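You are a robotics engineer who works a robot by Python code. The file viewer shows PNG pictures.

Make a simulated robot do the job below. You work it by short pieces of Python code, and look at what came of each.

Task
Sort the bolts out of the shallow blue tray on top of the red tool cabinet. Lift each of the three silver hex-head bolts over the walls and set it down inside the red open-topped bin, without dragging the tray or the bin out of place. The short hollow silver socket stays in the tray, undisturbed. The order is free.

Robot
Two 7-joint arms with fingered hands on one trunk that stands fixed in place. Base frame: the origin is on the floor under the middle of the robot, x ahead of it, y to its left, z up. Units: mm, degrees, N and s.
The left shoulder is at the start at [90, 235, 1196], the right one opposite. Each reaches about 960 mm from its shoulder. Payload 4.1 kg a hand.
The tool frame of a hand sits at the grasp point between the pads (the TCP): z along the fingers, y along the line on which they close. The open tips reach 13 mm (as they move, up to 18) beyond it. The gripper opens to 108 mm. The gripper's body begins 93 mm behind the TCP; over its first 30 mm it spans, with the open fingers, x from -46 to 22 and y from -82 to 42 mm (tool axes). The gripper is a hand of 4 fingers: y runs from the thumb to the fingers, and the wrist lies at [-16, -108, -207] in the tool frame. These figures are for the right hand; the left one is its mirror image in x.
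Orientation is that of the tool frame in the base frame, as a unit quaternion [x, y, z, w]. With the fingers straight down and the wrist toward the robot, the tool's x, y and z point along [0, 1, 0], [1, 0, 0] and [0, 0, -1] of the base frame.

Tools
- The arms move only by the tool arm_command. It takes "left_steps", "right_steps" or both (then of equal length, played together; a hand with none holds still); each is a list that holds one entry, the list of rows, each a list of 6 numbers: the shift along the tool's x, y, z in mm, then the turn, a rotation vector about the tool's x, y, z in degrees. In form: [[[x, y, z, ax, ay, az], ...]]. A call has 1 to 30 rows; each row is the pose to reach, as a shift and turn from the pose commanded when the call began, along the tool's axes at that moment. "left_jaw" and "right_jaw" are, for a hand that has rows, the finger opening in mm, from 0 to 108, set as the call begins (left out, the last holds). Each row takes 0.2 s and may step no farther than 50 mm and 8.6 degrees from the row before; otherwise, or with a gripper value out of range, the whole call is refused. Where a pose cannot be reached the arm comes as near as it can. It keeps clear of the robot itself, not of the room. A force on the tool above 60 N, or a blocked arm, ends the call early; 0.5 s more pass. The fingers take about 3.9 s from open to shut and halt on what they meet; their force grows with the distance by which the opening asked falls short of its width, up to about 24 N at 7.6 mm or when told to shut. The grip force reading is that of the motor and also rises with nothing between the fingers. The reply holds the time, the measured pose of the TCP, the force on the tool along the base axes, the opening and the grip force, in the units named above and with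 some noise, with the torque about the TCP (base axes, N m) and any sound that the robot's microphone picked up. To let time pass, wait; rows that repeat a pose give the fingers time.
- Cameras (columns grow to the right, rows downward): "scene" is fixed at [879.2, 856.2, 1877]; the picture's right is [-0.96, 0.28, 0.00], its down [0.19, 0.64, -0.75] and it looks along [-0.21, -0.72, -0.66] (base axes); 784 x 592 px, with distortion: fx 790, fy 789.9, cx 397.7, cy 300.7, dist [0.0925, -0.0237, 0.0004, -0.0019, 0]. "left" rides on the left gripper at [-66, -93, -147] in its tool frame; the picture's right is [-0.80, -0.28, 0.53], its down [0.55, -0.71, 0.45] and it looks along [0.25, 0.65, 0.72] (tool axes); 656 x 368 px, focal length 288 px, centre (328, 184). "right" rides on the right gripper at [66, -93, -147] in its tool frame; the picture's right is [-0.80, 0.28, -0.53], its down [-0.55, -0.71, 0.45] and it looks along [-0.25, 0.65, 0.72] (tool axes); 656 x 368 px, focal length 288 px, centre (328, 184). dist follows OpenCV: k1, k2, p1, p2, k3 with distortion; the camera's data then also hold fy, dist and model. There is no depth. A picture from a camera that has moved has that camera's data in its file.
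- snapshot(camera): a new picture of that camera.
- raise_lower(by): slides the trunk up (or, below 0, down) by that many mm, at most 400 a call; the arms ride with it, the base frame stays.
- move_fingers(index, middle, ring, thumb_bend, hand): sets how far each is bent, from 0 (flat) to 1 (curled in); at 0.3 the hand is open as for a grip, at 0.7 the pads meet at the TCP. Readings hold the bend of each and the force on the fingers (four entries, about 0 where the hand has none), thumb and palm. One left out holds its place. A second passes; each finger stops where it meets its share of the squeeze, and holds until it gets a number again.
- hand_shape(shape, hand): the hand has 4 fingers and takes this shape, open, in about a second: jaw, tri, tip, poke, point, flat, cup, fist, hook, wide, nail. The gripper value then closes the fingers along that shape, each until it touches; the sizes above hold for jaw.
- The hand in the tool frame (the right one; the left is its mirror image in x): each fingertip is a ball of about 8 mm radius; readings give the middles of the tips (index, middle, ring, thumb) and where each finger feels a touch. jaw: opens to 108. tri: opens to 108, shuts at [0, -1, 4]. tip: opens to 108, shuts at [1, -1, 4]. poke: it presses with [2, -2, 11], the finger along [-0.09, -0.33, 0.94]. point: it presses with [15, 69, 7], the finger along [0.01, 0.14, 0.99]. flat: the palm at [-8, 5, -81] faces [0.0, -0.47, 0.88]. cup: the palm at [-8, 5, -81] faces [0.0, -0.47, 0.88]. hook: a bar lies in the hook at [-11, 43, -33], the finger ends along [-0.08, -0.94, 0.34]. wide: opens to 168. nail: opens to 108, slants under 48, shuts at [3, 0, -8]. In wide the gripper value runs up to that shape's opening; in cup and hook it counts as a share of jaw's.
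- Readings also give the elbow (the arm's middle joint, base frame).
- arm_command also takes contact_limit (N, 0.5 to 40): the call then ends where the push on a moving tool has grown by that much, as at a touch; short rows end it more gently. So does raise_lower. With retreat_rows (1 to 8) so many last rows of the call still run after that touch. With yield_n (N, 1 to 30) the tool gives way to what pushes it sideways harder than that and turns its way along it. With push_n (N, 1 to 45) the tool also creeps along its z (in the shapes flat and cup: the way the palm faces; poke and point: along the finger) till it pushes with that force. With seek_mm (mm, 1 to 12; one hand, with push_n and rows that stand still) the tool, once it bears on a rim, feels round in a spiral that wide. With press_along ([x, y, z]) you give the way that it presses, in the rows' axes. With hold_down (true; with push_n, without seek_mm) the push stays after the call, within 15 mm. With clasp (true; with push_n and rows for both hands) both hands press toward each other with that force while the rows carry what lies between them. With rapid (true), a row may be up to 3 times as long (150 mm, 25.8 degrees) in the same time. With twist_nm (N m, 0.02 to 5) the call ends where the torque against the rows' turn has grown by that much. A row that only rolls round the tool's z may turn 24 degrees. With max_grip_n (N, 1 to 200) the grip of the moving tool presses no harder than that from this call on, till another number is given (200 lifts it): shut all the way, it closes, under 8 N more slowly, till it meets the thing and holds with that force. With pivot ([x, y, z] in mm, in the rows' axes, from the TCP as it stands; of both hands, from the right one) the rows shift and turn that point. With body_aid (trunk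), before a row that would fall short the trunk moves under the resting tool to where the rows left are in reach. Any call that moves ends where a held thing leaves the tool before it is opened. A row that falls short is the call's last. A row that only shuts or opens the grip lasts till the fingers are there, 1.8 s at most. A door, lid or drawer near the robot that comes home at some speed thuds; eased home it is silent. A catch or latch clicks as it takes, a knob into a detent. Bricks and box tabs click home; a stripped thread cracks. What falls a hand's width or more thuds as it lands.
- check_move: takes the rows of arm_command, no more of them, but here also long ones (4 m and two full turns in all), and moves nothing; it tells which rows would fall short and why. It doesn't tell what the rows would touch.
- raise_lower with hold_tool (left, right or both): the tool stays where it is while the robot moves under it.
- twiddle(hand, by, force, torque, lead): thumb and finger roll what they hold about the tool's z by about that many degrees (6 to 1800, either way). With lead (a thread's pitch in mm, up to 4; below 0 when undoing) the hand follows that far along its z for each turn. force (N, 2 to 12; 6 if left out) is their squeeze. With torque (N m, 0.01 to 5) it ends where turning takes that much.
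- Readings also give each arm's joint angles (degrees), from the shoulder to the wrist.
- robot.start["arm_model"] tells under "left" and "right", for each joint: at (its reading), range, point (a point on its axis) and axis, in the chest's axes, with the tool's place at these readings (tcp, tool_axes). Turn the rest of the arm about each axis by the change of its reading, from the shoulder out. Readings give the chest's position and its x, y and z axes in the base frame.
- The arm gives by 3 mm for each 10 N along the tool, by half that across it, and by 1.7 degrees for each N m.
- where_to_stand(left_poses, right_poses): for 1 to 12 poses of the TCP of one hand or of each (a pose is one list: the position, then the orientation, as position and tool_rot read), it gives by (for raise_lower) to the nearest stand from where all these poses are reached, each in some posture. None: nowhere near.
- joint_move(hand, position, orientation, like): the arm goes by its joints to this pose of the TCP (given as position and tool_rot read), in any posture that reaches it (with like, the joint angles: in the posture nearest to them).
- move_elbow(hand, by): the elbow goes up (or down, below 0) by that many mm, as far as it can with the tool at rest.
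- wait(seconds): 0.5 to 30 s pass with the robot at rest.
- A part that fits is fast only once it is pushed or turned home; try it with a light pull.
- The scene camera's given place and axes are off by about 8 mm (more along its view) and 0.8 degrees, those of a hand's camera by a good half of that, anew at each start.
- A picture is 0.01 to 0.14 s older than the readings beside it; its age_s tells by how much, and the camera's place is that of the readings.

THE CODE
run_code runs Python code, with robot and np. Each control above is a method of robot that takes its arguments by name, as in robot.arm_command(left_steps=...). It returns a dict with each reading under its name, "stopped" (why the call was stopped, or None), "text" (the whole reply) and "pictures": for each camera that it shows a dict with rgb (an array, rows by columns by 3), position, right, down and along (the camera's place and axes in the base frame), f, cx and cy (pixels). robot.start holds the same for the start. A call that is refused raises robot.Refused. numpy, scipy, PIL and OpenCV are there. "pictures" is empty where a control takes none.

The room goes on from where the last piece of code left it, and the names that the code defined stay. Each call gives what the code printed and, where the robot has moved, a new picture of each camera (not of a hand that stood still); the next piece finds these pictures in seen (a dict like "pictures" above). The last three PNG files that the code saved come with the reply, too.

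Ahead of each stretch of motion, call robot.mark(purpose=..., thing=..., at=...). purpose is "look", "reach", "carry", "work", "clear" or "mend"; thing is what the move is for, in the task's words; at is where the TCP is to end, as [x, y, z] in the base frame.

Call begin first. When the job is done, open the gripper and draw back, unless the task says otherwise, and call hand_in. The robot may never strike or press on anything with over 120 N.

Request:
begin()

```text
The code runs in /workdir/runs/start0.
clock: 0.0
left_position: [585.6, 330.2, 1240.5]
left_tool_rot: [0.708, 0.707, -0.001, 0.0]
left_force: [-0.6, -0.3, -0.7]
left_moment: [0.02, 0.01, 0.01]
left_width: 107.4
left_gripper_force: 0.0
left_shape: jaw
left_bend: [0.3, 0.3, 0.3, 0.3]
left_finger forces: [0.1, 0.0, 0.0, 0.0, 0.0, 0.0]
left_fingertips: [[-9.9, 60.4, 4.1], [10.0, 61.6, 4.2], [28.1, 62.4, 0.5], [6.9, -61.1, 1.9]]
left_joint angles: [67.2, 74.6, -22.6, 120.5, 80.0, -103.0, 54.6]
left_elbow: [302.3, 555.0, 1234.8]
right_position: [615.8, -286.1, 1242.7]
right_tool_rot: [0.708, 0.707, -0.001, -0.002]
right_force: [0.3, -0.6, 0.1]
right_moment: [-0.02, -0.02, -0.01]
right_width: 108.1
right_gripper_force: 0.1
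right_shape: jaw
right_bend: [0.3, 0.3, 0.3, 0.3]
right_finger forces: [0.0, 0.0, 0.0, 0.0, 0.0, 0.0]
right_fingertips: [[8.8, 60.8, 4.2], [-9.9, 62.2, 3.7], [-28.1, 61.7, 0.1], [-6.7, -61.2, 1.3]]
right_joint angles: [75.6, 70.4, -33.1, 117.0, 77.6, -101.1, 57.9]
right_elbow: [333.7, -528.4, 1257.0]
trunk travel left (down, up): [-690.0, 250.0]
chest position: [4.4, -0.9, 1182.7]
chest axes: [[1.0, 0.0, -0.0039], [0.0, 1.0, -0.0002], [0.0039, 0.0002, 1.0]]
at 0 s; pictures: scene, right, left
```

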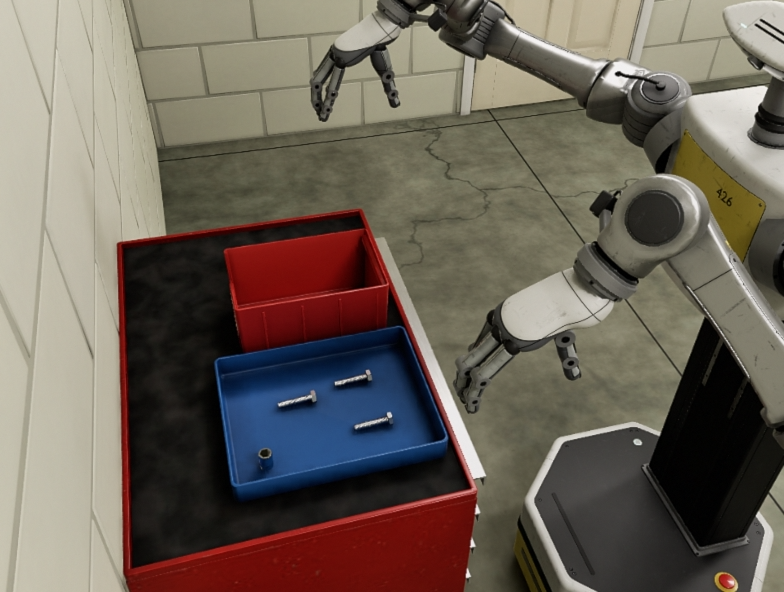

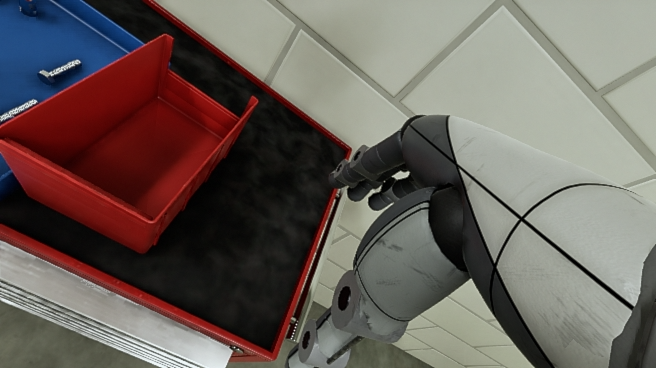

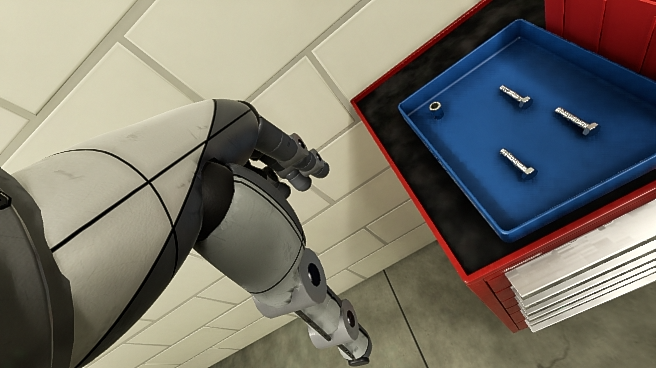

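```python
import cv2, json
from PIL import Image
P=robot.start['pictures']
for k,v in P.items():
    print(k,{a:(np.round(b,4).tolist() if not isinstance(b,str) else b) for a,b in v.items() if a!='rgb'})
print({k:v for k,v in robot.start.items() if k not in('pictures','text')})
def crop(img,x0,y0,x1,y1,s,name):
    im=cv2.resize(img[y0:y1,x0:x1],None,fx=s,fy=s,interpolation=cv2.INTER_CUBIC)
    Image.fromarray(im).save(name)
crop(P['scene']['rgb'],200,310,460,510,5,'a.png')
crop(P['left']['rgb'],390,0,656,250,4,'b.png')
crop(P['right']['rgb'],0,0,280,260,4,'c.png')
```

```text
scene {'position': [879.2, 856.2, 1877.0], 'right': [-0.9597, 0.281, 0.0], 'down': [0.1865, 0.6368, -0.7481], 'along': [-0.2102, -0.718, -0.6636], 'f': 790.0, 'cx': 397.7, 'cy': 300.7, 'fy': 789.9, 'dist': [0.0925, -0.0237, 0.0004, -0.0019, 0.0], 'model': 'radial', 'age_s': 0.133}
right {'position': [521.5, -222.6, 1390.0], 'right': [0.2841, -0.7976, 0.5321], 'down': [-0.7063, -0.5495, -0.4464], 'along': [0.6485, -0.249, -0.7194], 'f': 287.5, 'cx': 328.0, 'cy': 184.0, 'age_s': 0.127}
left {'position': [491.6, 266.1, 1388.0], 'right': [-0.2841, -0.7973, -0.5326], 'down': [-0.7063, 0.5497, -0.4461], 'along': [0.6483, 0.2494, -0.7193], 'f': 287.5, 'cx': 328.0, 'cy': 184.0, 'age_s': 0.127}
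{'stopped': None, 'clock': 0.0, 'left_position': [585.6, 330.2, 1240.5], 'left_tool_rot': [0.708, 0.707, -0.001, 0.0], 'left_force': [-0.6, -0.3, -0.7], 'left_moment': [0.02, 0.01, 0.01], 'left_width': 107.4, 'left_gripper_force': 0.0, 'left_shape': 'jaw', 'left_bend': [0.3, 0.3, 0.3, 0.3], 'left_finger forces': [0.1, 0.0, 0.0, 0.0, 0.0, 0.0], 'left_fingertips': [[-9.9, 60.4, 4.1], [10.0, 61.6, 4.2], [28.1, 62.4, 0.5], [6.9, -61.1, 1.9]], 'left_joint angles': [67.2, 74.6, -22.6, 120.5, 80.0, -103.0, 54.6], 'left_elbow': [302.3, 555.0, 1234.8], 'right_position': [615.8, -286.1, 1242.7], 'right_tool_rot': [0.708, 0.707, -0.001, -0.002], 'right_force': [0.3, -0.6, 0.1], 'right_moment': [-0.02, -0.02, -0.01], 'right_width': 108.1, 'right_gripper_force': 0.1, 'right_shape': 'jaw', 'right_bend': [0.3, 0.3, 0.3, 0.3], 'right_finger forces': [0.0, 0.0, 0.0, 0.0, 0.0, 0.0], 'right_fingertips': [[8.8, 60.8, 4.2], [-9.9, 62.2, 3.7], [-28.1, 61.7, 0.1], [-6.7, -61.2, 1.3]], 'right_joint angles': [75.6, 70.4, -33.1, 117.0, 77.6, -101.1, 57.9], 'right_elbow': [333.7, -528.4, 1257.0], 'trunk travel left (down, up)': [-690.0, 250.0], 'chest position': [4.4, -0.9, 1182.7], 'chest axes': [[1.0, 0.0, -0.0039], [0.0, 1.0, -0.0002], [0.0039, 0.0002, 1.0]], 'arm_model': {'left': {'at': [67.17, 74.64, -22.58, 120.51, 79.99, -102.96, 54.62], 'range': [[-66.0, 170.0], [-23.0, 147.0], [-147.0, 147.0], [2.0, 144.0], [-164.0, 164.0], [-115.0, 115.0], [-172.0, 172.0]], 'point': [[65.4, 165.5, 0.6], [85.4, 235.1, 13.4], [142.3, 334.7, 19.3], [295.8, 554.1, 53.2], [352.7, 487.1, 119.8], [464.9, 346.3, 268.9], [498.3, 346.3, 225.2]], 'axis': [[0.0012, -0.9553, -0.2957], [0.3845, -0.2725, 0.882], [-0.4957, -0.867, -0.0518], [0.5714, -0.2806, -0.7712], [-0.3119, 0.795, -0.5204], [-0.6482, -0.5784, -0.4952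], [-0.607, -0.0001, 0.7947]], 'slides': [False, False, False, False, False, False, False], 'tcp': [574.5, 330.1, 62.6], 'tool_axes': [[0.0005, 1.0, 0.0005], [1.0, -0.0005, 0.0065], [0.0065, 0.0005, -1.0]]}, 'right': {'at': [75.61, 70.4, -33.14, 117.03, 77.59, -101.1, 57.89], 'range': [[-66.0, 170.0], [-23.0, 147.0], [-147.0, 147.0], [2.0, 144.0], [-164.0, 164.0], [-115.0, 115.0], [-172.0, 172.0]], 'point': [[65.4, -165.9, 0.5], [86.4, -234.6, 16.2], [153.0, -327.5, 27.3], [328.2, -528.0, 71.4], [385.0, -455.5, 132.0], [495.6, -303.6, 271.0], [529.0, -303.6, 227.3]], 'axis': [[-0.0012, -0.9554, 0.2954], [-0.2449, -0.2861, -0.9264], [0.5797, -0.8091, 0.0966], [-0.5168, -0.2735, 0.8112], [0.2976, 0.8311, 0.4698], [0.6729, -0.5317, 0.5143], [0.6072, 0.0, -0.7945]], 'slides': [False, False, False, False, False, False, False], 'tcp': [605.3, -287.4, 64.8], 'tool_axes': [[0.0001, 1.0, 0.0], [1.0, -0.0001, 0.0068], [0.0068, 0.0, -1.0]]}}}
at 0 s; pictures: a.png, b.png, c.png
```

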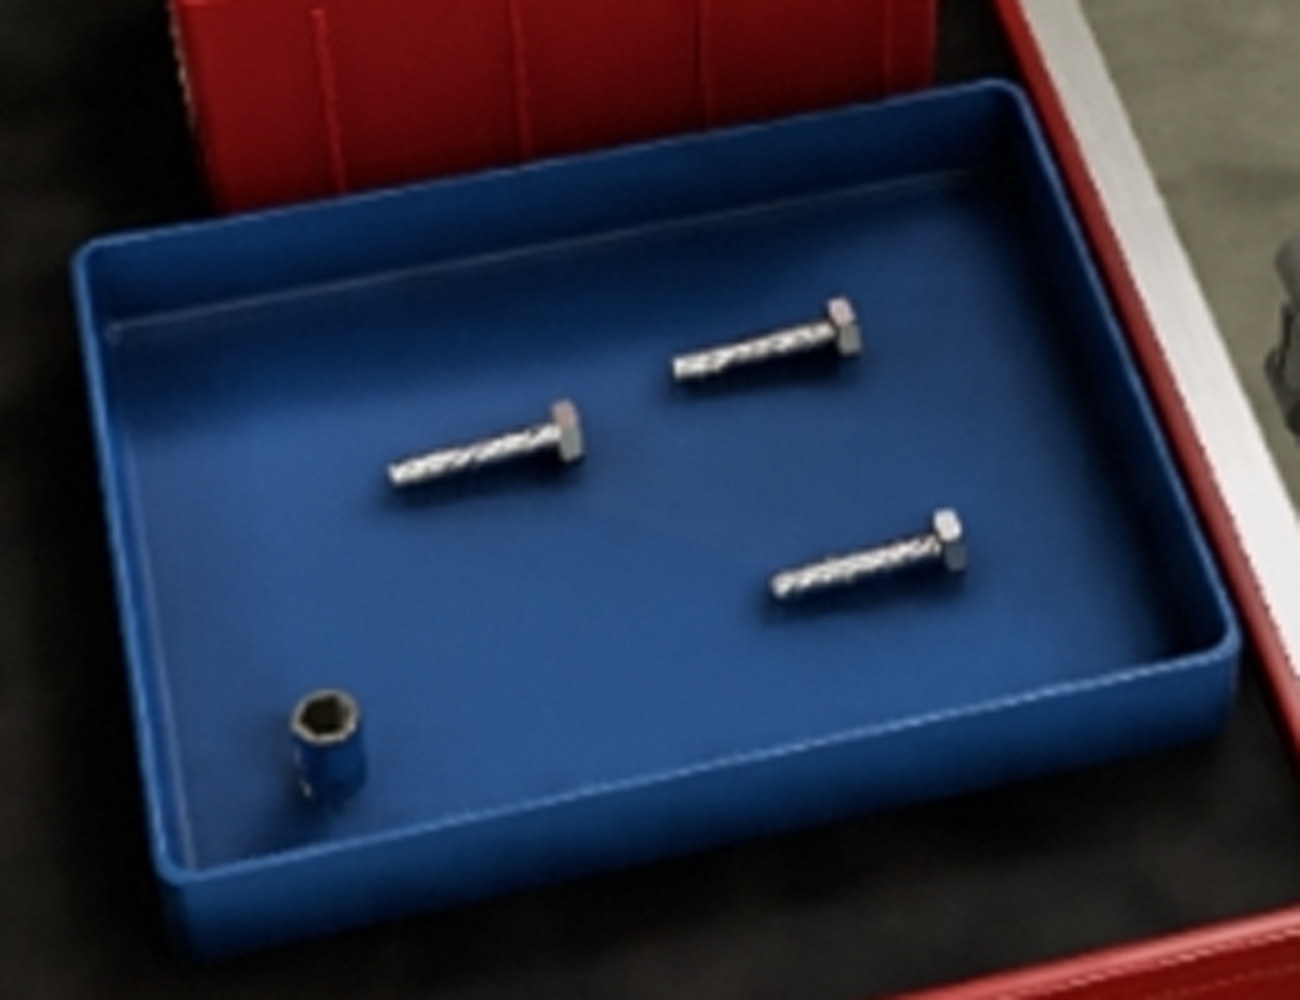

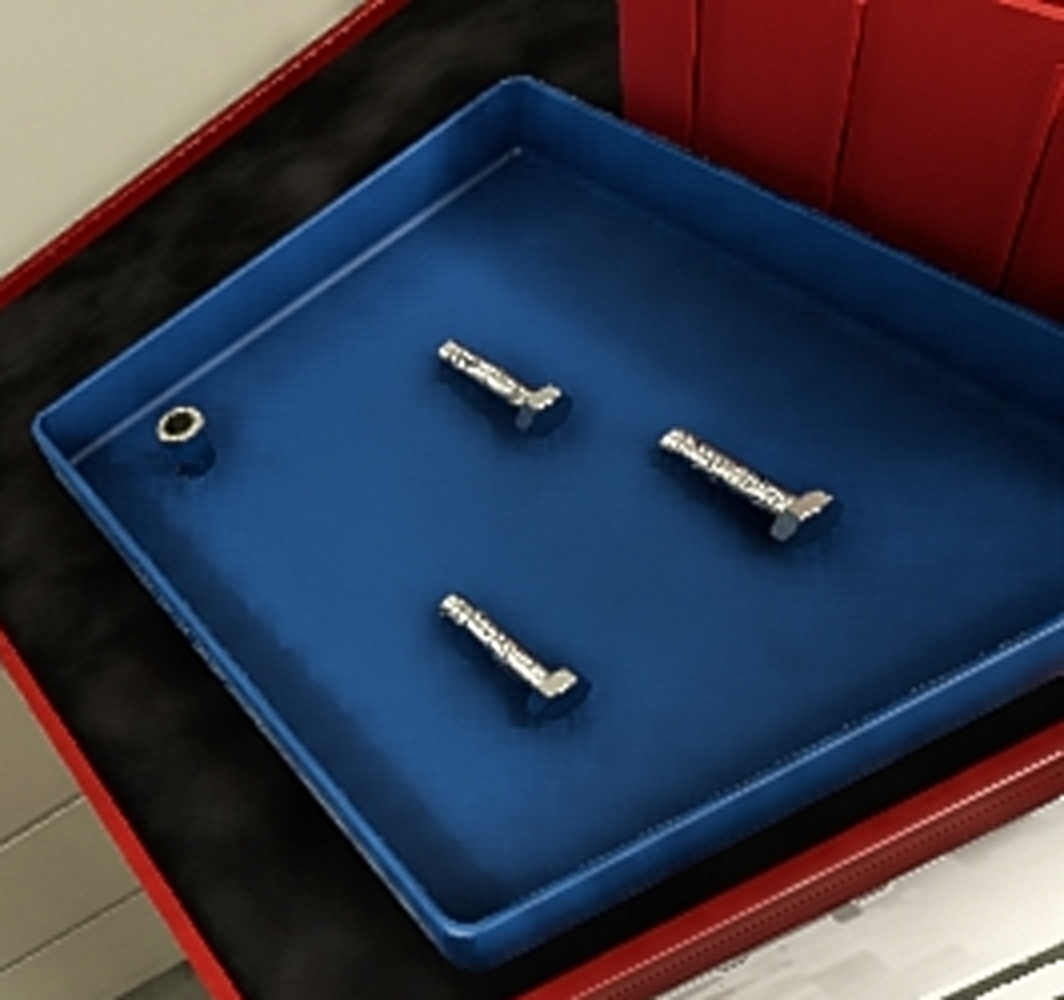

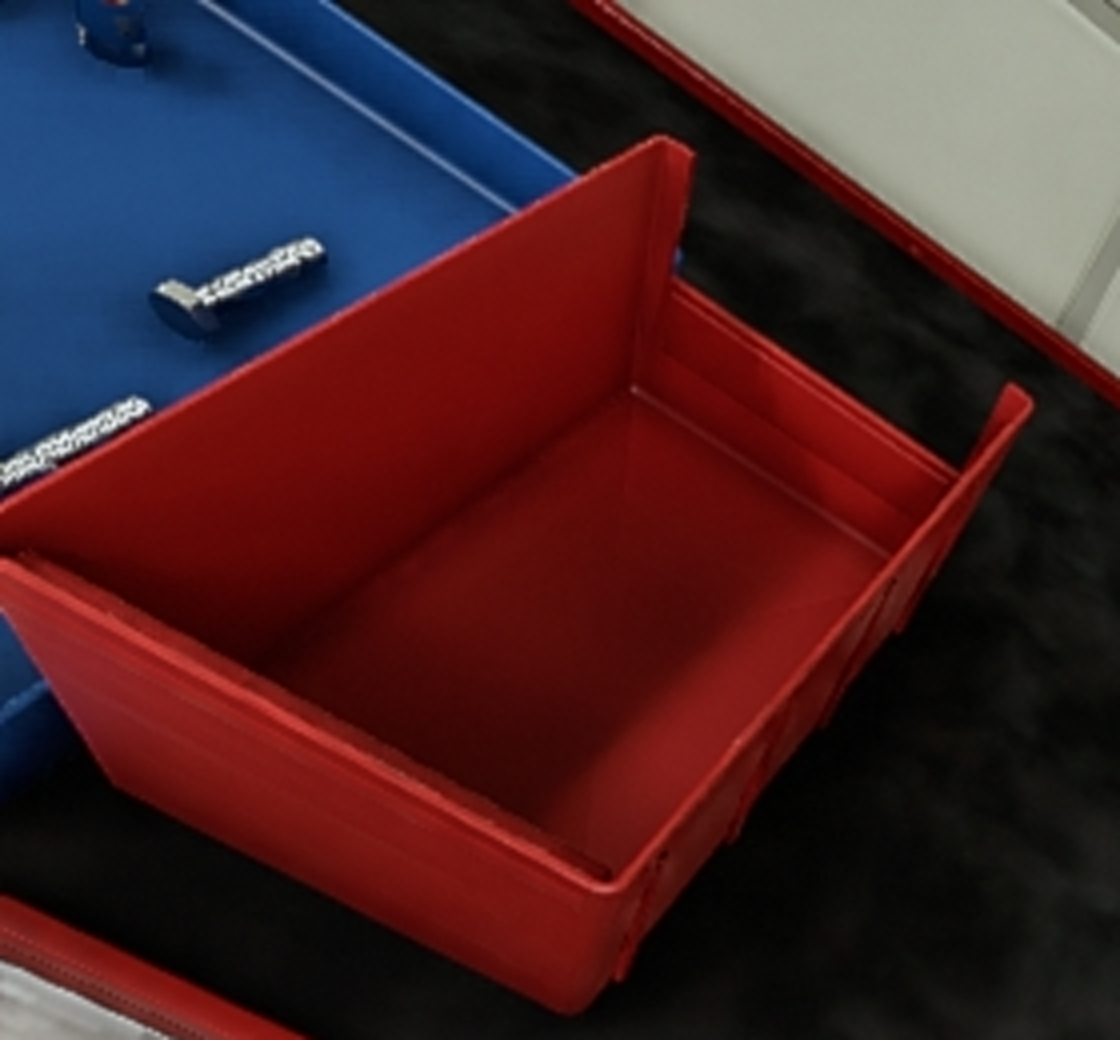

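```python
from scipy.spatial.transform import Rotation as Rot
from scipy.optimize import least_squares
np.set_printoptions(precision=1,suppress=True,linewidth=150)
def camR(c):
    M=np.array([c['right'],c['down'],c['along']],float).T
    u,s,vt=np.linalg.svd(M); return u@vt
def ray(c,uv):
    K=np.array([[c['f'],0,c['cx']],[0,c.get('fy',c['f']),c['cy']],[0,0,1]])
    d=np.array(c.get('dist',[0]*5),float)
    p=cv2.undistortPoints(np.array([[uv]],float),K,d)[0,0]
    v=camR(c)@np.array([p[0],p[1],1]); return np.array(c['position'],float),v/np.linalg.norm(v)
def proj(c,X):
    X=np.atleast_2d(np.array(X,float))
    K=np.array([[c['f'],0,c['cx']],[0,c.get('fy',c['f']),c['cy']],[0,0,1]])
    d=np.array(c.get('dist',[0]*5),float)
    Y=(X-np.array(c['position']))@camR(c)
    return cv2.projectPoints(Y,np.zeros(3),np.zeros(3),K,d)[0][:,0]
def tri(obs):
    A=np.zeros((3,3));b=np.zeros(3);rs=[ray(c,uv) for c,uv in obs]
    for o,d in rs:
        M=np.eye(3)-np.outer(d,d);A+=M;b+=M@o
    X=np.linalg.solve(A,b)
    return X,np.array([np.linalg.norm(np.cross(X-o,d)) for o,d in rs])
def onz(c,uv,z):
    o,d=ray(c,uv);return o+d*(z-o[2])/d[2]
S,L,R=P['scene'],P['left'],P['right']
sa=lambda x,y:(200+(x+.5)/5-.5,310+(y+.5)/5-.5)
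lb=lambda x,y:(390+(x+.5)/4-.5,(y+.5)/4-.5)
rc=lambda x,y:((x+.5)/4-.5,(y+.5)/4-.5)
F={
'A_tip':[(S,sa(392,476)),(L,lb(445,349)),(R,rc(322,250))],
'A_head':[(S,sa(568,432)),(L,lb(543,408)),(R,rc(183,307))],
'B_tip':[(S,sa(675,370)),(L,lb(668,438)),(R,rc(146,408))],
'B_head':[(S,sa(844,328)),(L,lb(806,516))],
'C_tip':[(S,sa(774,588)),(L,lb(447,603))],
'C_head':[(S,sa(950,541)),(L,lb(560,693))],
'sock':[(S,sa(326,716)),(L,lb(180,424))],
'tray_far_right':[(S,sa(84,250)),(L,lb(521,77))],
'tray_far_left':[(S,sa(170,877)),(L,lb(37,424))],
'tray_near_left':[(S,sa(1230,645)),(L,lb(460,932))],
'cab_near_left':[(S,(476,490)),(L,(467,279))],
'cab_far_left':[(S,(125,572)),(L,(351,101))],
'cab_far_right':[(S,(118,243)),(R,(351,150))],
'cab_near_right':[(S,(362,209)),(R,(276,360))],
'bin_far_right':[(S,(224,250)),(R,rc(1030,400))],
'bin_near_right':[(S,(364,229)),(R,rc(610,892))],
'bin_far_left':[(S,(236,308)),(R,rc(660,137))],
'bin_near_left':[(S,(388,285)),(R,rc(-25,535))],
}
for k,o in F.items(): print(k,*tri(o))
crop(S['rgb'],200,200,420,370,5,'a.png')
```

```text
A_tip [826.8  63.9 971.9] [9.7 7.1 6.7]
A_head [773.1  64.1 976.4] [8.8 5.9 6.9]
B_tip [736.7  44.8 971.7] [8.8 6.8 6.6]
B_head [685.8  47.5 981.1] [5.7 5.7]
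C_tip [729.3 137.6 977.1] [6.5 6.5]
C_head [676.5 135.8 979.7] [5.4 5.4]
sock [860.6 163.2 996.8] [7.5 7.5]
tray_far_right [ 904.6  -24.3 1004.2] [8.2 8.2]
tray_far_left [ 907.1  208.5 1002.9] [8.1 8.1]
tray_near_left [ 616.8  211.9 1004.1] [5.2 5.2]
cab_near_left [597.  280.7 973.2] [3.6 3.6]
cab_far_left [1047.6  276.4  973.2] [10.8 10.8]
cab_far_right [1036.3 -395.6  978.5] [12.4 12.4]
cab_near_right [ 585.2 -388.7  982.9] [2.3 2.3]
bin_far_right [ 858.5 -180.4 1090.9] [8. 8.]
bin_near_right [ 629.3 -179.7 1090.8] [5.1 5.1]
bin_far_left [ 857.6  -37.3 1090.5] [8.7 8.7]
bin_near_left [ 630.5  -36.7 1086.8] [2.7 2.7]
at 0 s; pictures: a.png
```

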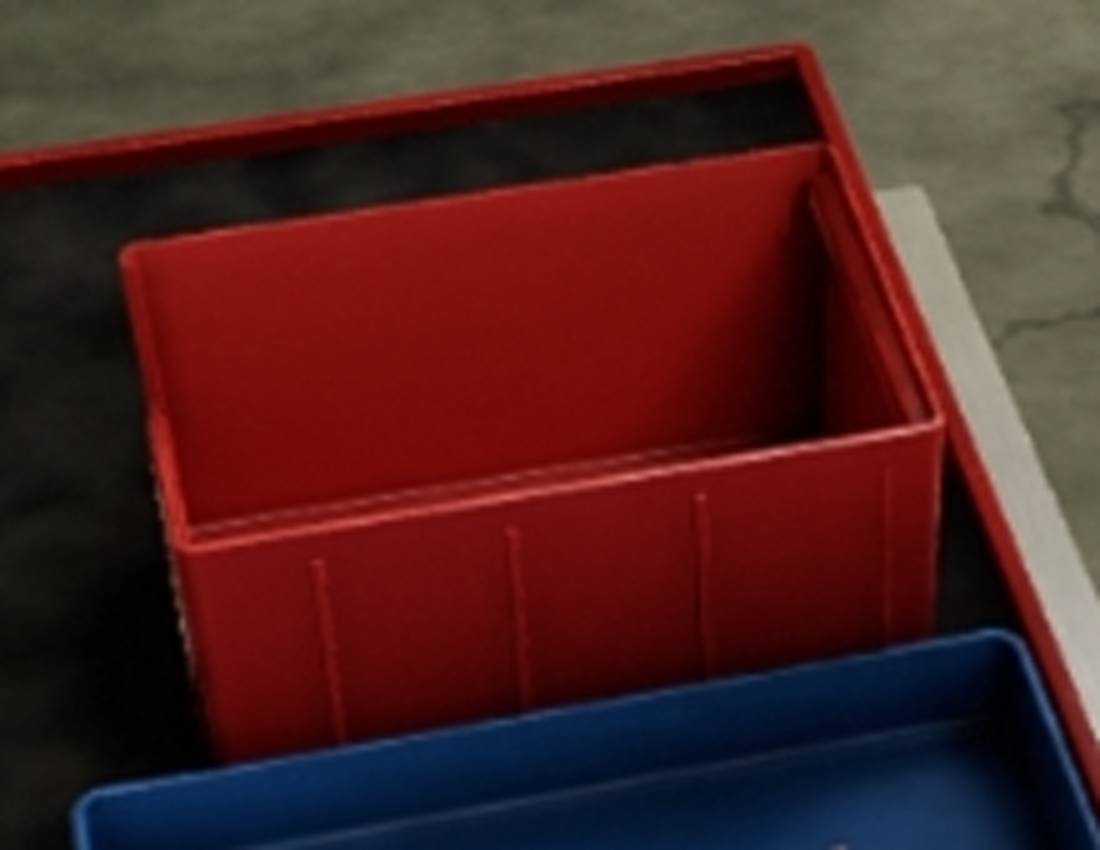

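```python
def tips(r,h):
    Rm=Rot.from_quat(r[h+'_tool_rot']).as_matrix()
    return np.array(r[h+'_position'])+np.array(r[h+'_fingertips'])@Rm.T
def over(c,pts,box,s,name=None,cam=None):
    x0,y0,x1,y1=box
    im=cv2.resize(np.ascontiguousarray(c['rgb'][y0:y1,x0:x1]),None,fx=s,fy=s,interpolation=cv2.INTER_CUBIC)
    if len(pts):
        for i,p in enumerate(proj(cam or c,pts)):
            q=(int((p[0]-x0+.5)*s),int((p[1]-y0+.5)*s))
            cv2.circle(im,q,4,(0,255,0),1);cv2.putText(im,str(i),(q[0]+5,q[1]),0,.5,(255,255,0),1)
    if name: Image.fromarray(im).save(name)
    return im
st=robot.start
over(S,tips(st,'left'),(440,300,600,430),7,'a.png')
over(S,tips(st,'right'),(290,20,420,140),8,'b.png')
over(L,tips(st,'left'),(230,100,430,368),4,'c.png')
print(proj(S,tips(st,'left')),proj(S,tips(st,'right')),proj(L,tips(st,'left')))
```

```text
[[465.1 387.7]
 [470.4 401.4]
 [475.9 411.9]
 [574.9 374.4]] [[320.6 125.9]
 [317.3 120.2]
 [315.1 112.9]
 [390.8 109.4]] [[320.  169. ]
 [299.9 182.1]
 [279.5 191.7]
 [354.5 345.8]]
at 0 s; pictures: a.png, b.png, c.png
```

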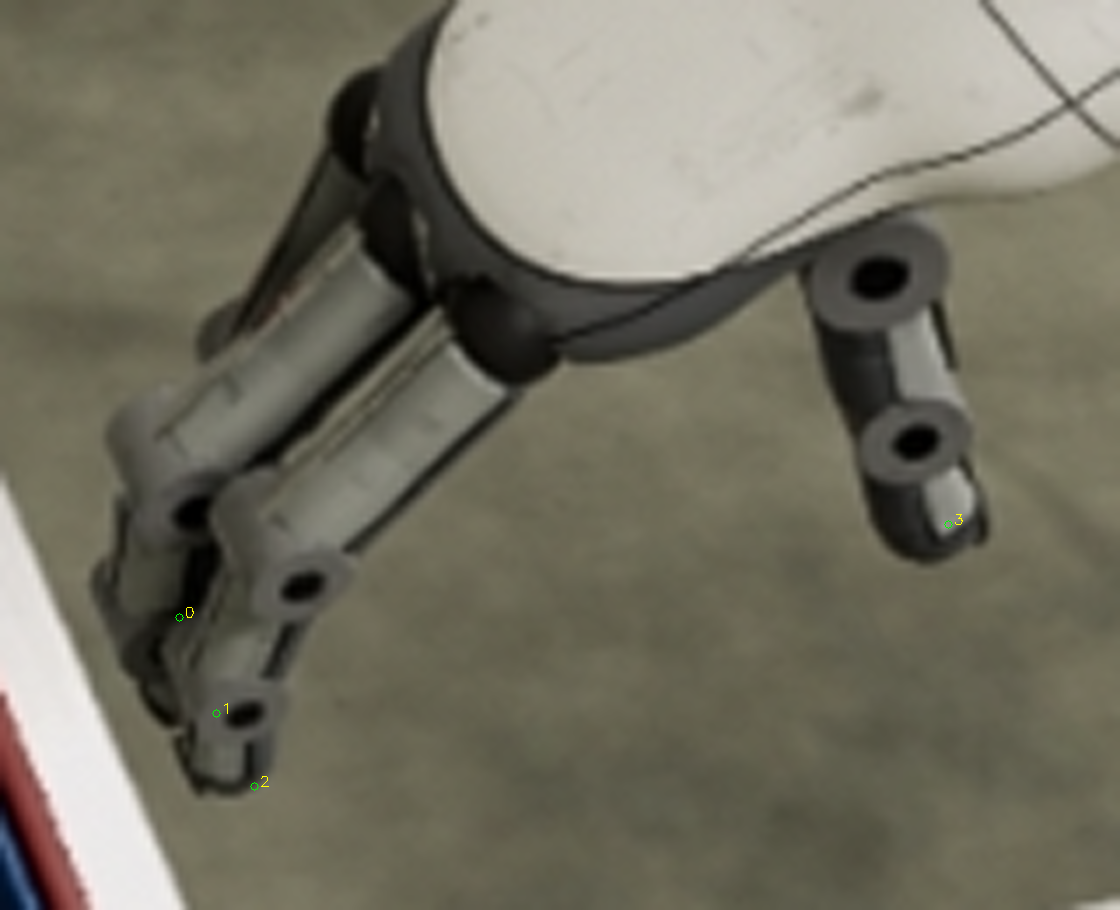

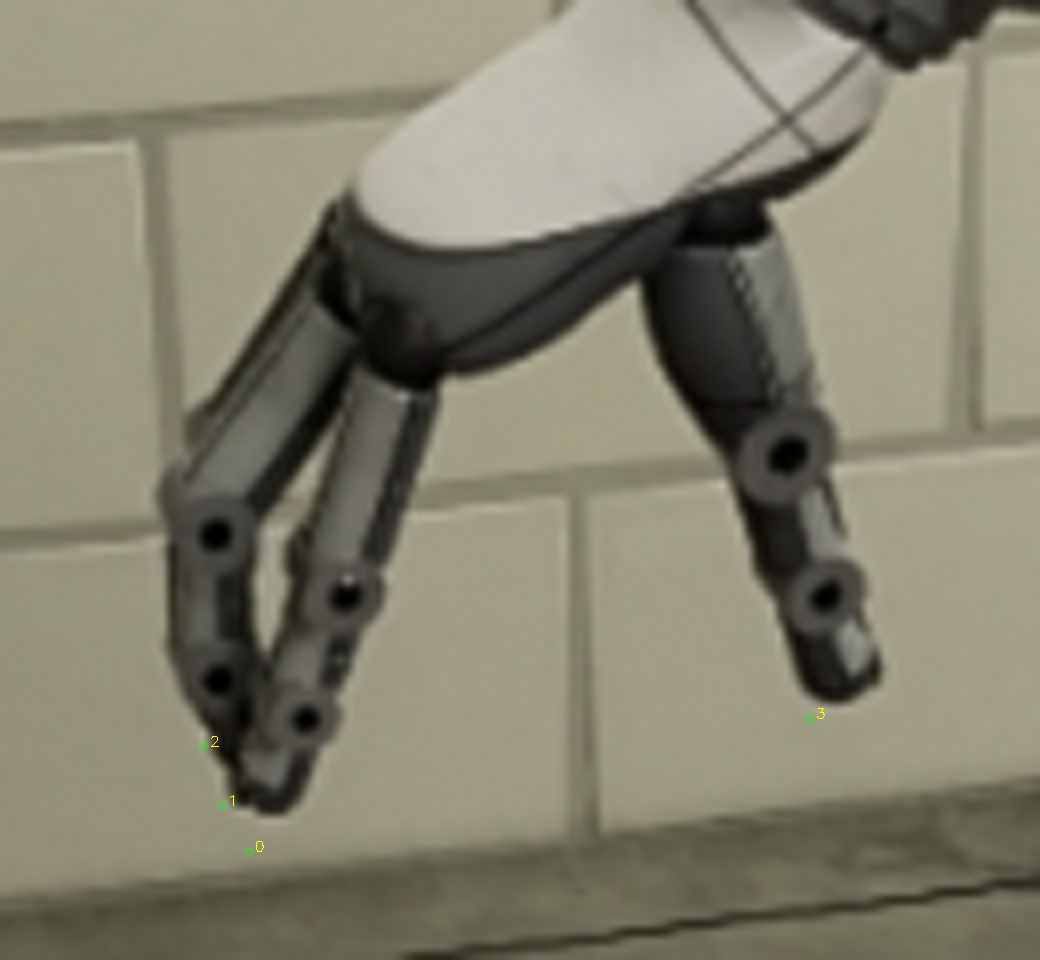

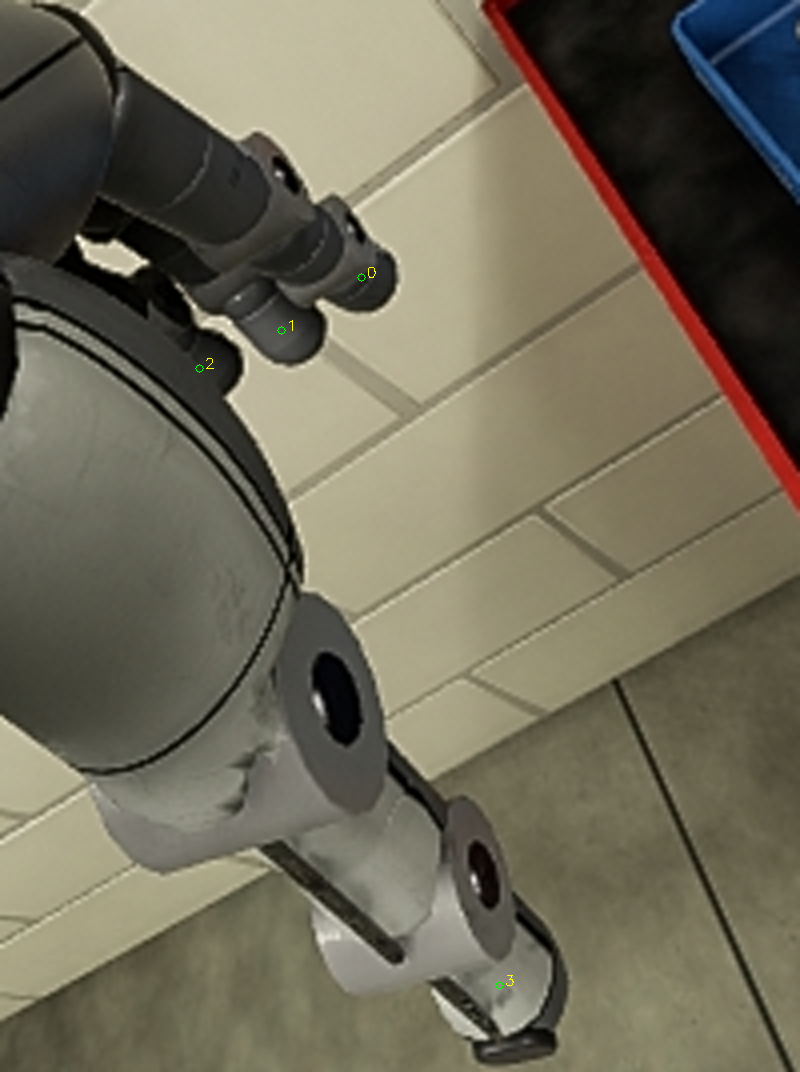

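```python
def cz(x0,y0,s): return lambda x,y:(x0+(x+.5)/s-.5,y0+(y+.5)/s-.5)
def adj(c,p):
    M=camR(c); M2=M@Rot.from_rotvec(np.radians(p[3:])).as_matrix()
    d=dict(c); d['position']=np.array(c['position'])+M@p[:3]
    d['right'],d['down'],d['along']=M2.T
    return d
for n,c in P.items(): c['name']=n
tl,tr=tips(st,'left'),tips(st,'right')
a_=cz(440,300,7);b_=cz(290,20,8);c_=cz(230,100,4)
known=[(S,a_(927,512),tl[3]),(S,a_(228,752),tl[2]),(S,b_(272,780),tr[0]),(S,b_(835,668),tr[3]),
       (L,c_(364,278),tl[0]),(L,c_(291,331),tl[1]),(L,c_(208,364),tl[2]),(L,c_(505,978),tl[3])]
def BA(F,known,groups):
    keys=list(F); X0=np.array([tri(F[k])[0] for k in keys]); ci={'scene':0,'left':1,'right':2}
    def res(x):
        cp=x[:18].reshape(3,6);X=x[18:].reshape(-1,3);r=[]
        cache={}
        def A(c):
            if id(c) not in cache: cache[id(c)]=adj(c,cp[ci[c['name']]])
            return cache[id(c)]
        for k,Xi in zip(keys,X):
            for c,uv in F[k]: r+=list((proj(A(c),Xi)[0]-uv)/0.8)
        for c,uv,Xi in known: r+=list((proj(A(c),Xi)[0]-uv)/1.5)
        r+=list(cp[0]/[5,5,8,.5,.5,.5])+list(cp[1]/[3,3,3,.3,.3,.3])+list(cp[2]/[3,3,3,.3,.3,.3])
        for g in groups:
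            z=np.array([X[i,2] for i,k in enumerate(keys) if g in k]); r+=list((z-z.mean())/0.7)
        return np.array(r)
    s=least_squares(res,np.r_[np.zeros(18),X0.ravel()],loss='soft_l1')
    return s.x[:18].reshape(3,6),dict(zip(keys,s.x[18:].reshape(-1,3))),s
cp,X,s=BA(F,known,['_tip','_head','tray_','cab_','bin_'])
print(np.round(cp,2).tolist())
for k in X: print(k,X[k])
print(s.fun)
over(R,tips(st,'right'),(226,100,426,368),4,'c.png');
```

```text
[[0.3, 3.76, 2.02, -0.25, 0.08, -1.38], [-1.03, 0.07, -1.95, 0.03, 0.03, -0.01], [0.91, -5.81, -1.34, 0.15, 0.08, 0.18]]
A_tip [828.4  69.4 970.8]
A_head [774.4  69.5 975.4]
B_tip [738.1  50.2 970.8]
B_head [684.7  49.2 975.1]
C_tip [728.  140.3 970.9]
C_head [674.7 138.5 975.1]
sock [859.1 167.8 991.6]
tray_far_right [904.4 -20.1 998.2]
tray_far_left [905.3 213.8 998.2]
tray_near_left [614.6 214.1 998.4]
cab_near_left [594.  283.5 968.7]
cab_far_left [1045.1  282.7  968.5]
cab_far_right [1045.1 -389.8  968.4]
cab_near_right [ 590.3 -391.1  968.5]
bin_far_right [ 865.7 -172.7 1084.4]
bin_near_right [ 633.2 -173.1 1084.3]
bin_far_left [ 863.9  -26.7 1084.8]
bin_near_left [ 635.3  -28.  1084.2]
[-0.8  0.   0.4 -0.2 -0.7  0.   0.2 -0.3 -0.5  0.6  0.3  0.3 -0.   0.4  0.3 -0.1  0.  -0.2  0.  -0.3 -0.1  0.1  0.   0.5  0.3 -0.2  0.2 -0.4 -0.3
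 -0.1 -0.  -0.  -0.   0.1 -0.  -0.7 -0.3  0.3  0.1  0.  -0.1 -0.1  0.4  0.8  0.3 -0.6 -1.   0.1  0.1  0.8  0.2  0.3  0.1 -1.   0.3 -0.   0.4 -0.6
 -0.9 -0.4 -0.4  0.2 -0.  -0.  -0.   0.   2.6 -0.   0.4 -0.4  0.4  2.   0.6  0.2 -0.9 -0.7 -0.3  0.   0.  -0.6 -0.1 -0.1 -0.1  0.4  0.1 -0.1  0.4
  0.  -0.8 -0.1 -0.4  0.7  0.  -0.2  0.1  0.8  0.3 -0.5  0.2 -2.8 -0.3  0.  -0.7  0.1  0.1 -0.   0.3 -1.9 -0.4  0.5  0.3  0.6 -0.1 -0.   0.1  0.2
 -0.1 -0.2 -0.1 -0.   0.2  0.2  0.  -0.2 -0.  -0.  -0.2  0.5 -0.4]
at 0 s; pictures: c.png
```

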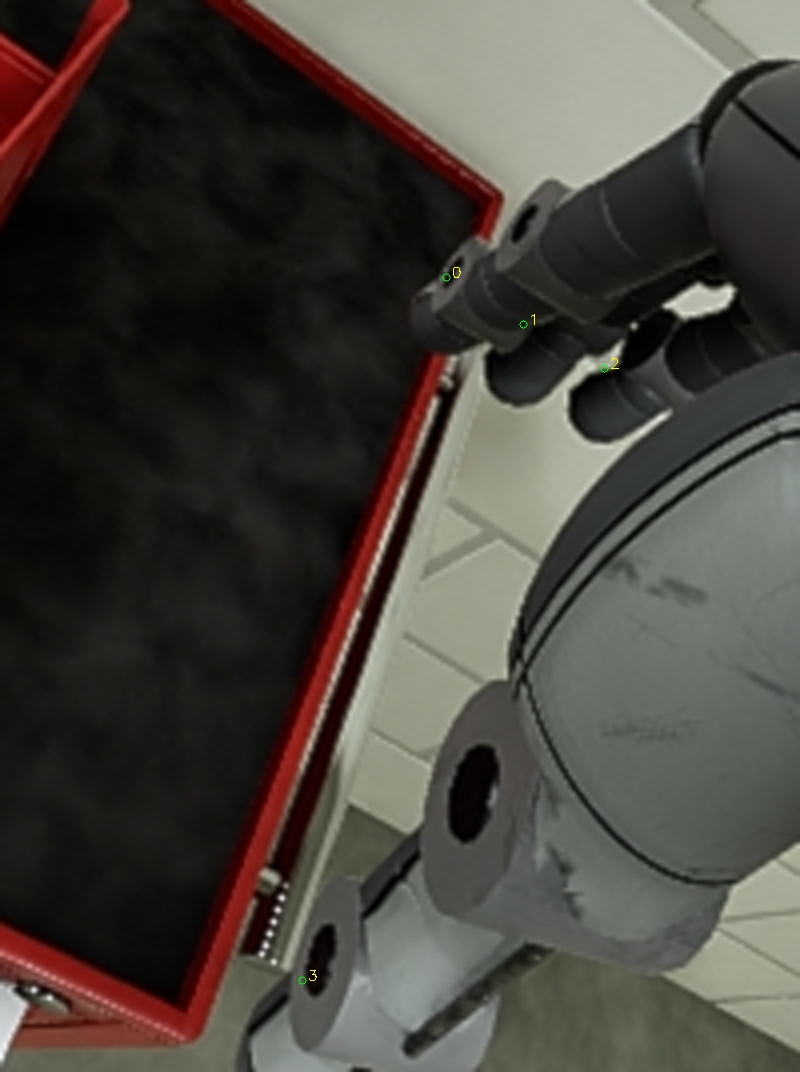

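```python
d_=cz(226,100,4)
known+=[(R,d_(446,320),tr[0]),(R,d_(521,372),tr[1]),(R,d_(603,408),tr[2])]
cp,X,s=BA(F,known,['_tip','_head','tray_','cab_','bin_'])
print(np.round(cp,2).tolist())
for k in X: print(k,X[k])
S2,L2,R2=adj(S,cp[0]),adj(L,cp[1]),adj(R,cp[2])
print('tray floor corner',tri([(S2,sa(112,330)),(L2,lb(518,151))]))
for z in (958,962,966): print('bin floor corner',onz(R2,rc(634,390),z),onz(R2,rc(885,555),z),'outer',onz(R2,rc(572,1016),z),onz(R2,rc(113,783),z))
def Rtool(yaw,lean=0,pitch=0):
    # yaw: direction of tool y in base (deg); lean about tool y; pitch about tool x
    R0=Rot.from_matrix(np.array([[0,1,0],[1,0,0],[0,0,-1]]).T)
    return Rot.from_euler('z',yaw,degrees=True)*R0*Rot.from_euler('y',lean,degrees=True)*Rot.from_euler('x',pitch,degrees=True)
for nm,p,Rr in [('A',[792,69,972],Rtool(-90)),('B',[702,50,972],Rtool(-89)),('C',[692,139,972],Rtool(-88)),('bin',[760,-100,970],Rtool(0)),('Aup',[792,69,1120],Rtool(-90))]:
    print(nm,robot.where_to_stand(left_poses=[list(p)+Rr.as_quat().tolist()])['text'])
over(S,[],(540,160,720,340),5,'a.png');over(S,[],(340,0,520,90),6,'b.png');
```

```text
[[0.42, 4.03, 3.25, -0.24, 0.08, -1.42], [-0.87, 0.12, -1.75, 0.04, -0.04, -0.05], [-0.14, -8.07, -1.46, 0.11, 0.05, 0.11]]
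A_tip [828.   70.5 972. ]
A_head [774.1  70.6 976.6]
B_tip [738.   51.4 972.1]
B_head [684.7  50.3 976.4]
C_tip [727.8 141.2 972.2]
C_head [674.6 139.3 976.3]
sock [858.7 168.6 992.6]
tray_far_right [903.9 -18.7 999.2]
tray_far_left [904.7 214.6 999.3]
tray_near_left [614.7 214.6 999.4]
cab_near_left [594.  283.8 969.9]
cab_far_left [1044.1  283.4  969.8]
cab_far_right [1044.4 -387.3  969.7]
cab_near_right [ 591.  -389.   969.8]
bin_far_right [ 865.4 -170.7 1085.6]
bin_near_right [ 633.7 -171.2 1085.5]
bin_far_left [ 863.5  -25.2 1085.9]
bin_near_left [ 635.7  -26.6 1085.3]
tray floor corner (array([900.2, -13.1, 967.9]), array([0.3, 0.3]))
bin floor corner [865.3 -28.5 958. ] [ 865.5 -147.5  958. ] outer [ 637.1 -168.   958. ] [637.  -27.3 958. ]
bin floor corner [862.2 -30.2 962. ] [ 862.4 -148.2  962. ] outer [ 636.1 -168.4  962. ] [635.9 -29.1 962. ]
bin floor corner [859.1 -31.9 966. ] [ 859.3 -148.8  966. ] outer [ 635.1 -168.9  966. ] [634.9 -30.8 966. ]
A by: None
B by: 0.0
C by: 0.0
bin by: 0.0
Aup by: None
at 0 s; pictures: scene, a.png, b.png
```

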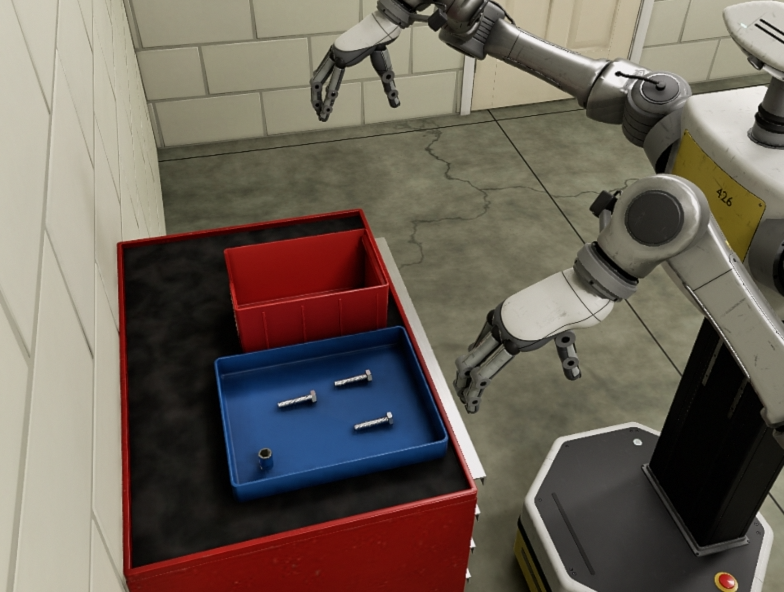

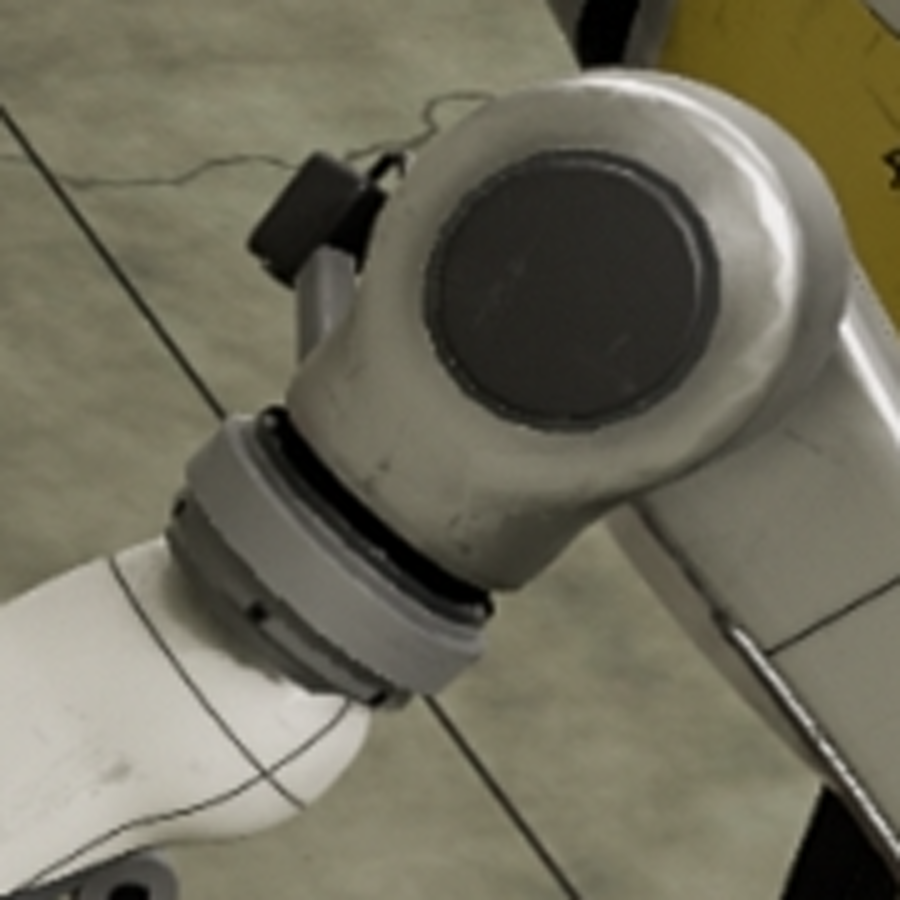

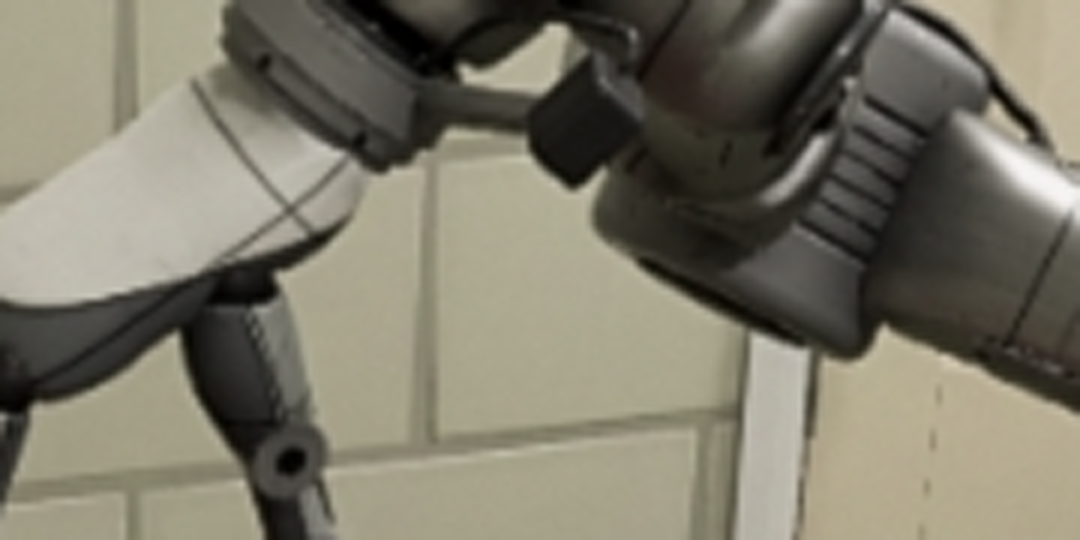

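```python
for yaw in (-90,-80,-70):
    out=[]
    for lean in (0,4,8,12,16):
        Rr=Rtool(yaw,lean)
        out.append((lean,robot.where_to_stand(left_poses=[[790,70,974]+Rr.as_quat().tolist()])['text']))
    print(yaw,out)
print(Rtool(-90,10).as_matrix().round(2).tolist())
from scipy.spatial.transform import Slerp
from scipy.interpolate import PchipInterpolator
cmd={'p':np.array(st['left_position']),'R':Rot.from_quat(st['left_tool_rot'])}
def rows_of(poses,base=None):
    b=base or cmd
    return [list(map(float,np.r_[b['R'].inv().apply(np.array(p)-b['p']),(b['R'].inv()*Rr).as_rotvec(degrees=True)])) for p,Rr in poses]
r=robot.check_move(left_steps=[rows_of([([660,200,1120],Rtool(-55)),([692,140,1030],Rtool(-88)),([692,140,974],Rtool(-88)),([692,130,1130],Rtool(-80)),([760,-100,1130],Rtool(0)),([760,-100,970],Rtool(0))])])
print(r['text'])
```

```text
-90 [(0, 'by: None'), (4, 'by: None'), (8, 'by: 0.0'), (12, 'by: 0.0'), (16, 'by: 0.0')]
-80 [(0, 'by: None'), (4, 'by: 0.0'), (8, 'by: 0.0'), (12, 'by: 0.0'), (16, 'by: 0.0')]
-70 [(0, 'by: 0.0'), (4, 'by: 0.0'), (8, 'by: 0.0'), (12, 'by: 0.0'), (16, 'by: 0.0')]
[[0.98, 0.0, 0.17], [0.0, -1.0, 0.0], [0.17, 0.0, -0.98]]
every row is in reach
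left fingertips at the last pose, as now bent (base frame): [[819.0, -108.0, 967.0], [820.0, -89.0, 967.0], [820.0, -71.0, 971.0], [697.0, -92.0, 969.0]]
at 0 s; pictures: scene
```

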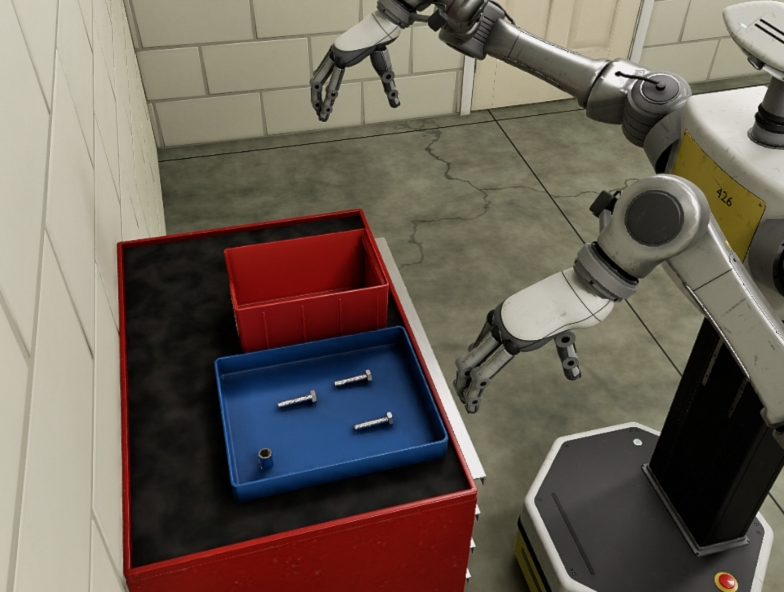

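```python
def path(W,vmax=42,amax=7.8,nmin=3):
    # W: rows of [x,y,z,yaw,lean,pitch]; smooth, eased path through them
    W=np.array([list(w)+[0]*(6-len(w)) for w in W],float)
    d=np.maximum(np.linalg.norm(np.diff(W[:,:3],axis=0),axis=1)/vmax,np.linalg.norm(np.diff(W[:,3:],axis=0),axis=1)/amax)
    t=np.r_[0,np.cumsum(d)]
    f=PchipInterpolator(t,W); tt=np.linspace(0,t[-1],600);Q=f(tt)
    d=np.maximum(np.linalg.norm(np.diff(Q[:,:3],axis=0),axis=1)/vmax,np.linalg.norm(np.diff(Q[:,3:],axis=0),axis=1)/amax)
    sl=np.r_[0,np.cumsum(d)]
    n=nmin
    while True:
        v=np.minimum(1,np.minimum((np.arange(n)+1)*.45,(n-np.arange(n))*.36))
        if v.sum()>=sl[-1]:break
        n+=1
    return f(np.interp(np.cumsum(v)/v.sum()*sl[-1],sl,tt))
def poses_of(Q): return [(q[:3],Rtool(*q[3:])) for q in Q]
def brief(r):
    print('t',r['clock'],'stopped',r['stopped'])
    for k in ('position','force','moment','width','gripper_force','finger forces','fingertips','joint angles','elbow'): print(' ',k,r.get('left_'+k))
    std=('clock','left_','right_','trunk','chest')
    print([l for l in r['text'].split('\n') if not l.startswith(std) or 'touch' in l])
cur=np.array([585.6,330.2,1240.5,0,0,0])
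def go(W,vmax=42,amax=7.8,nmin=3,**kw):
    global cur,last
    Q=path([cur]+W,vmax,amax,nmin); ps=poses_of(Q)
    r=robot.arm_command(left_steps=[rows_of(ps)],**kw); last=r
    cur=Q[-1].copy(); cmd['p'],cmd['R']=np.array(ps[-1][0]),ps[-1][1]
    if r['stopped']: sync(r)
    print(len(Q),'rows; rot err',(cmd['R'].inv()*Rot.from_quat(r['left_tool_rot'])).as_rotvec(degrees=True)); brief(r); return r
def sync(r):
    cur[:3]=r['left_position']; cmd['p']=np.array(r['left_position'])
robot.mark(purpose='reach',thing='first silver hex-head bolt',at=[692,140,972])
r=robot.hand_shape(shape='nail',hand='left'); brief(r)
r=go([[680,160,1100,-78],[692,140,1020,-88]],left_jaw=26)
```

```text
t 0.9 stopped None
  position [585.7, 329.7, 1240.7]
  force [0.4, -0.4, 0.1]
  moment [0.03, -0.03, 0.01]
  width 102.3
  gripper_force 0.0
  finger forces [0.1, 0.1, 0.0, 0.0, 0.0, 0.0]
  fingertips [[0.1, 60.9, 3.1], [9.4, -4.0, -45.6], [26.5, -7.3, -57.3], [6.9, -61.1, 1.9]]
  joint angles [67.3, 74.6, -22.7, 120.5, 80.0, -103.0, 54.7]
  elbow [302.3, 555.0, 1234.8]
[]
14 rows; rot err [0.3 0.  0.1]
t 4.2 stopped None
  position [690.8, 140.2, 1020.5]
  force [-0.3, 0.6, -0.3]
  moment [0.04, 0.0, 0.02]
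  width 26.5
  gripper_force 0.0
  finger forces [0.0, 0.1, 0.0, 0.1, 0.1, 0.1]
  fingertips [[-2.0, 20.2, -8.0], [9.5, -3.9, -51.4], [26.8, -8.7, -60.1], [-0.4, -21.4, -8.9]]
  joint angles [64.1, 42.1, -33.9, 87.6, 95.0, -87.7, -36.1]
  elbow [419.4, 412.1, 1114.2]
["left joints allow a turn about the tool's z of: [130.0, -230.0]"]
at 4 s; pictures: scene, left
```

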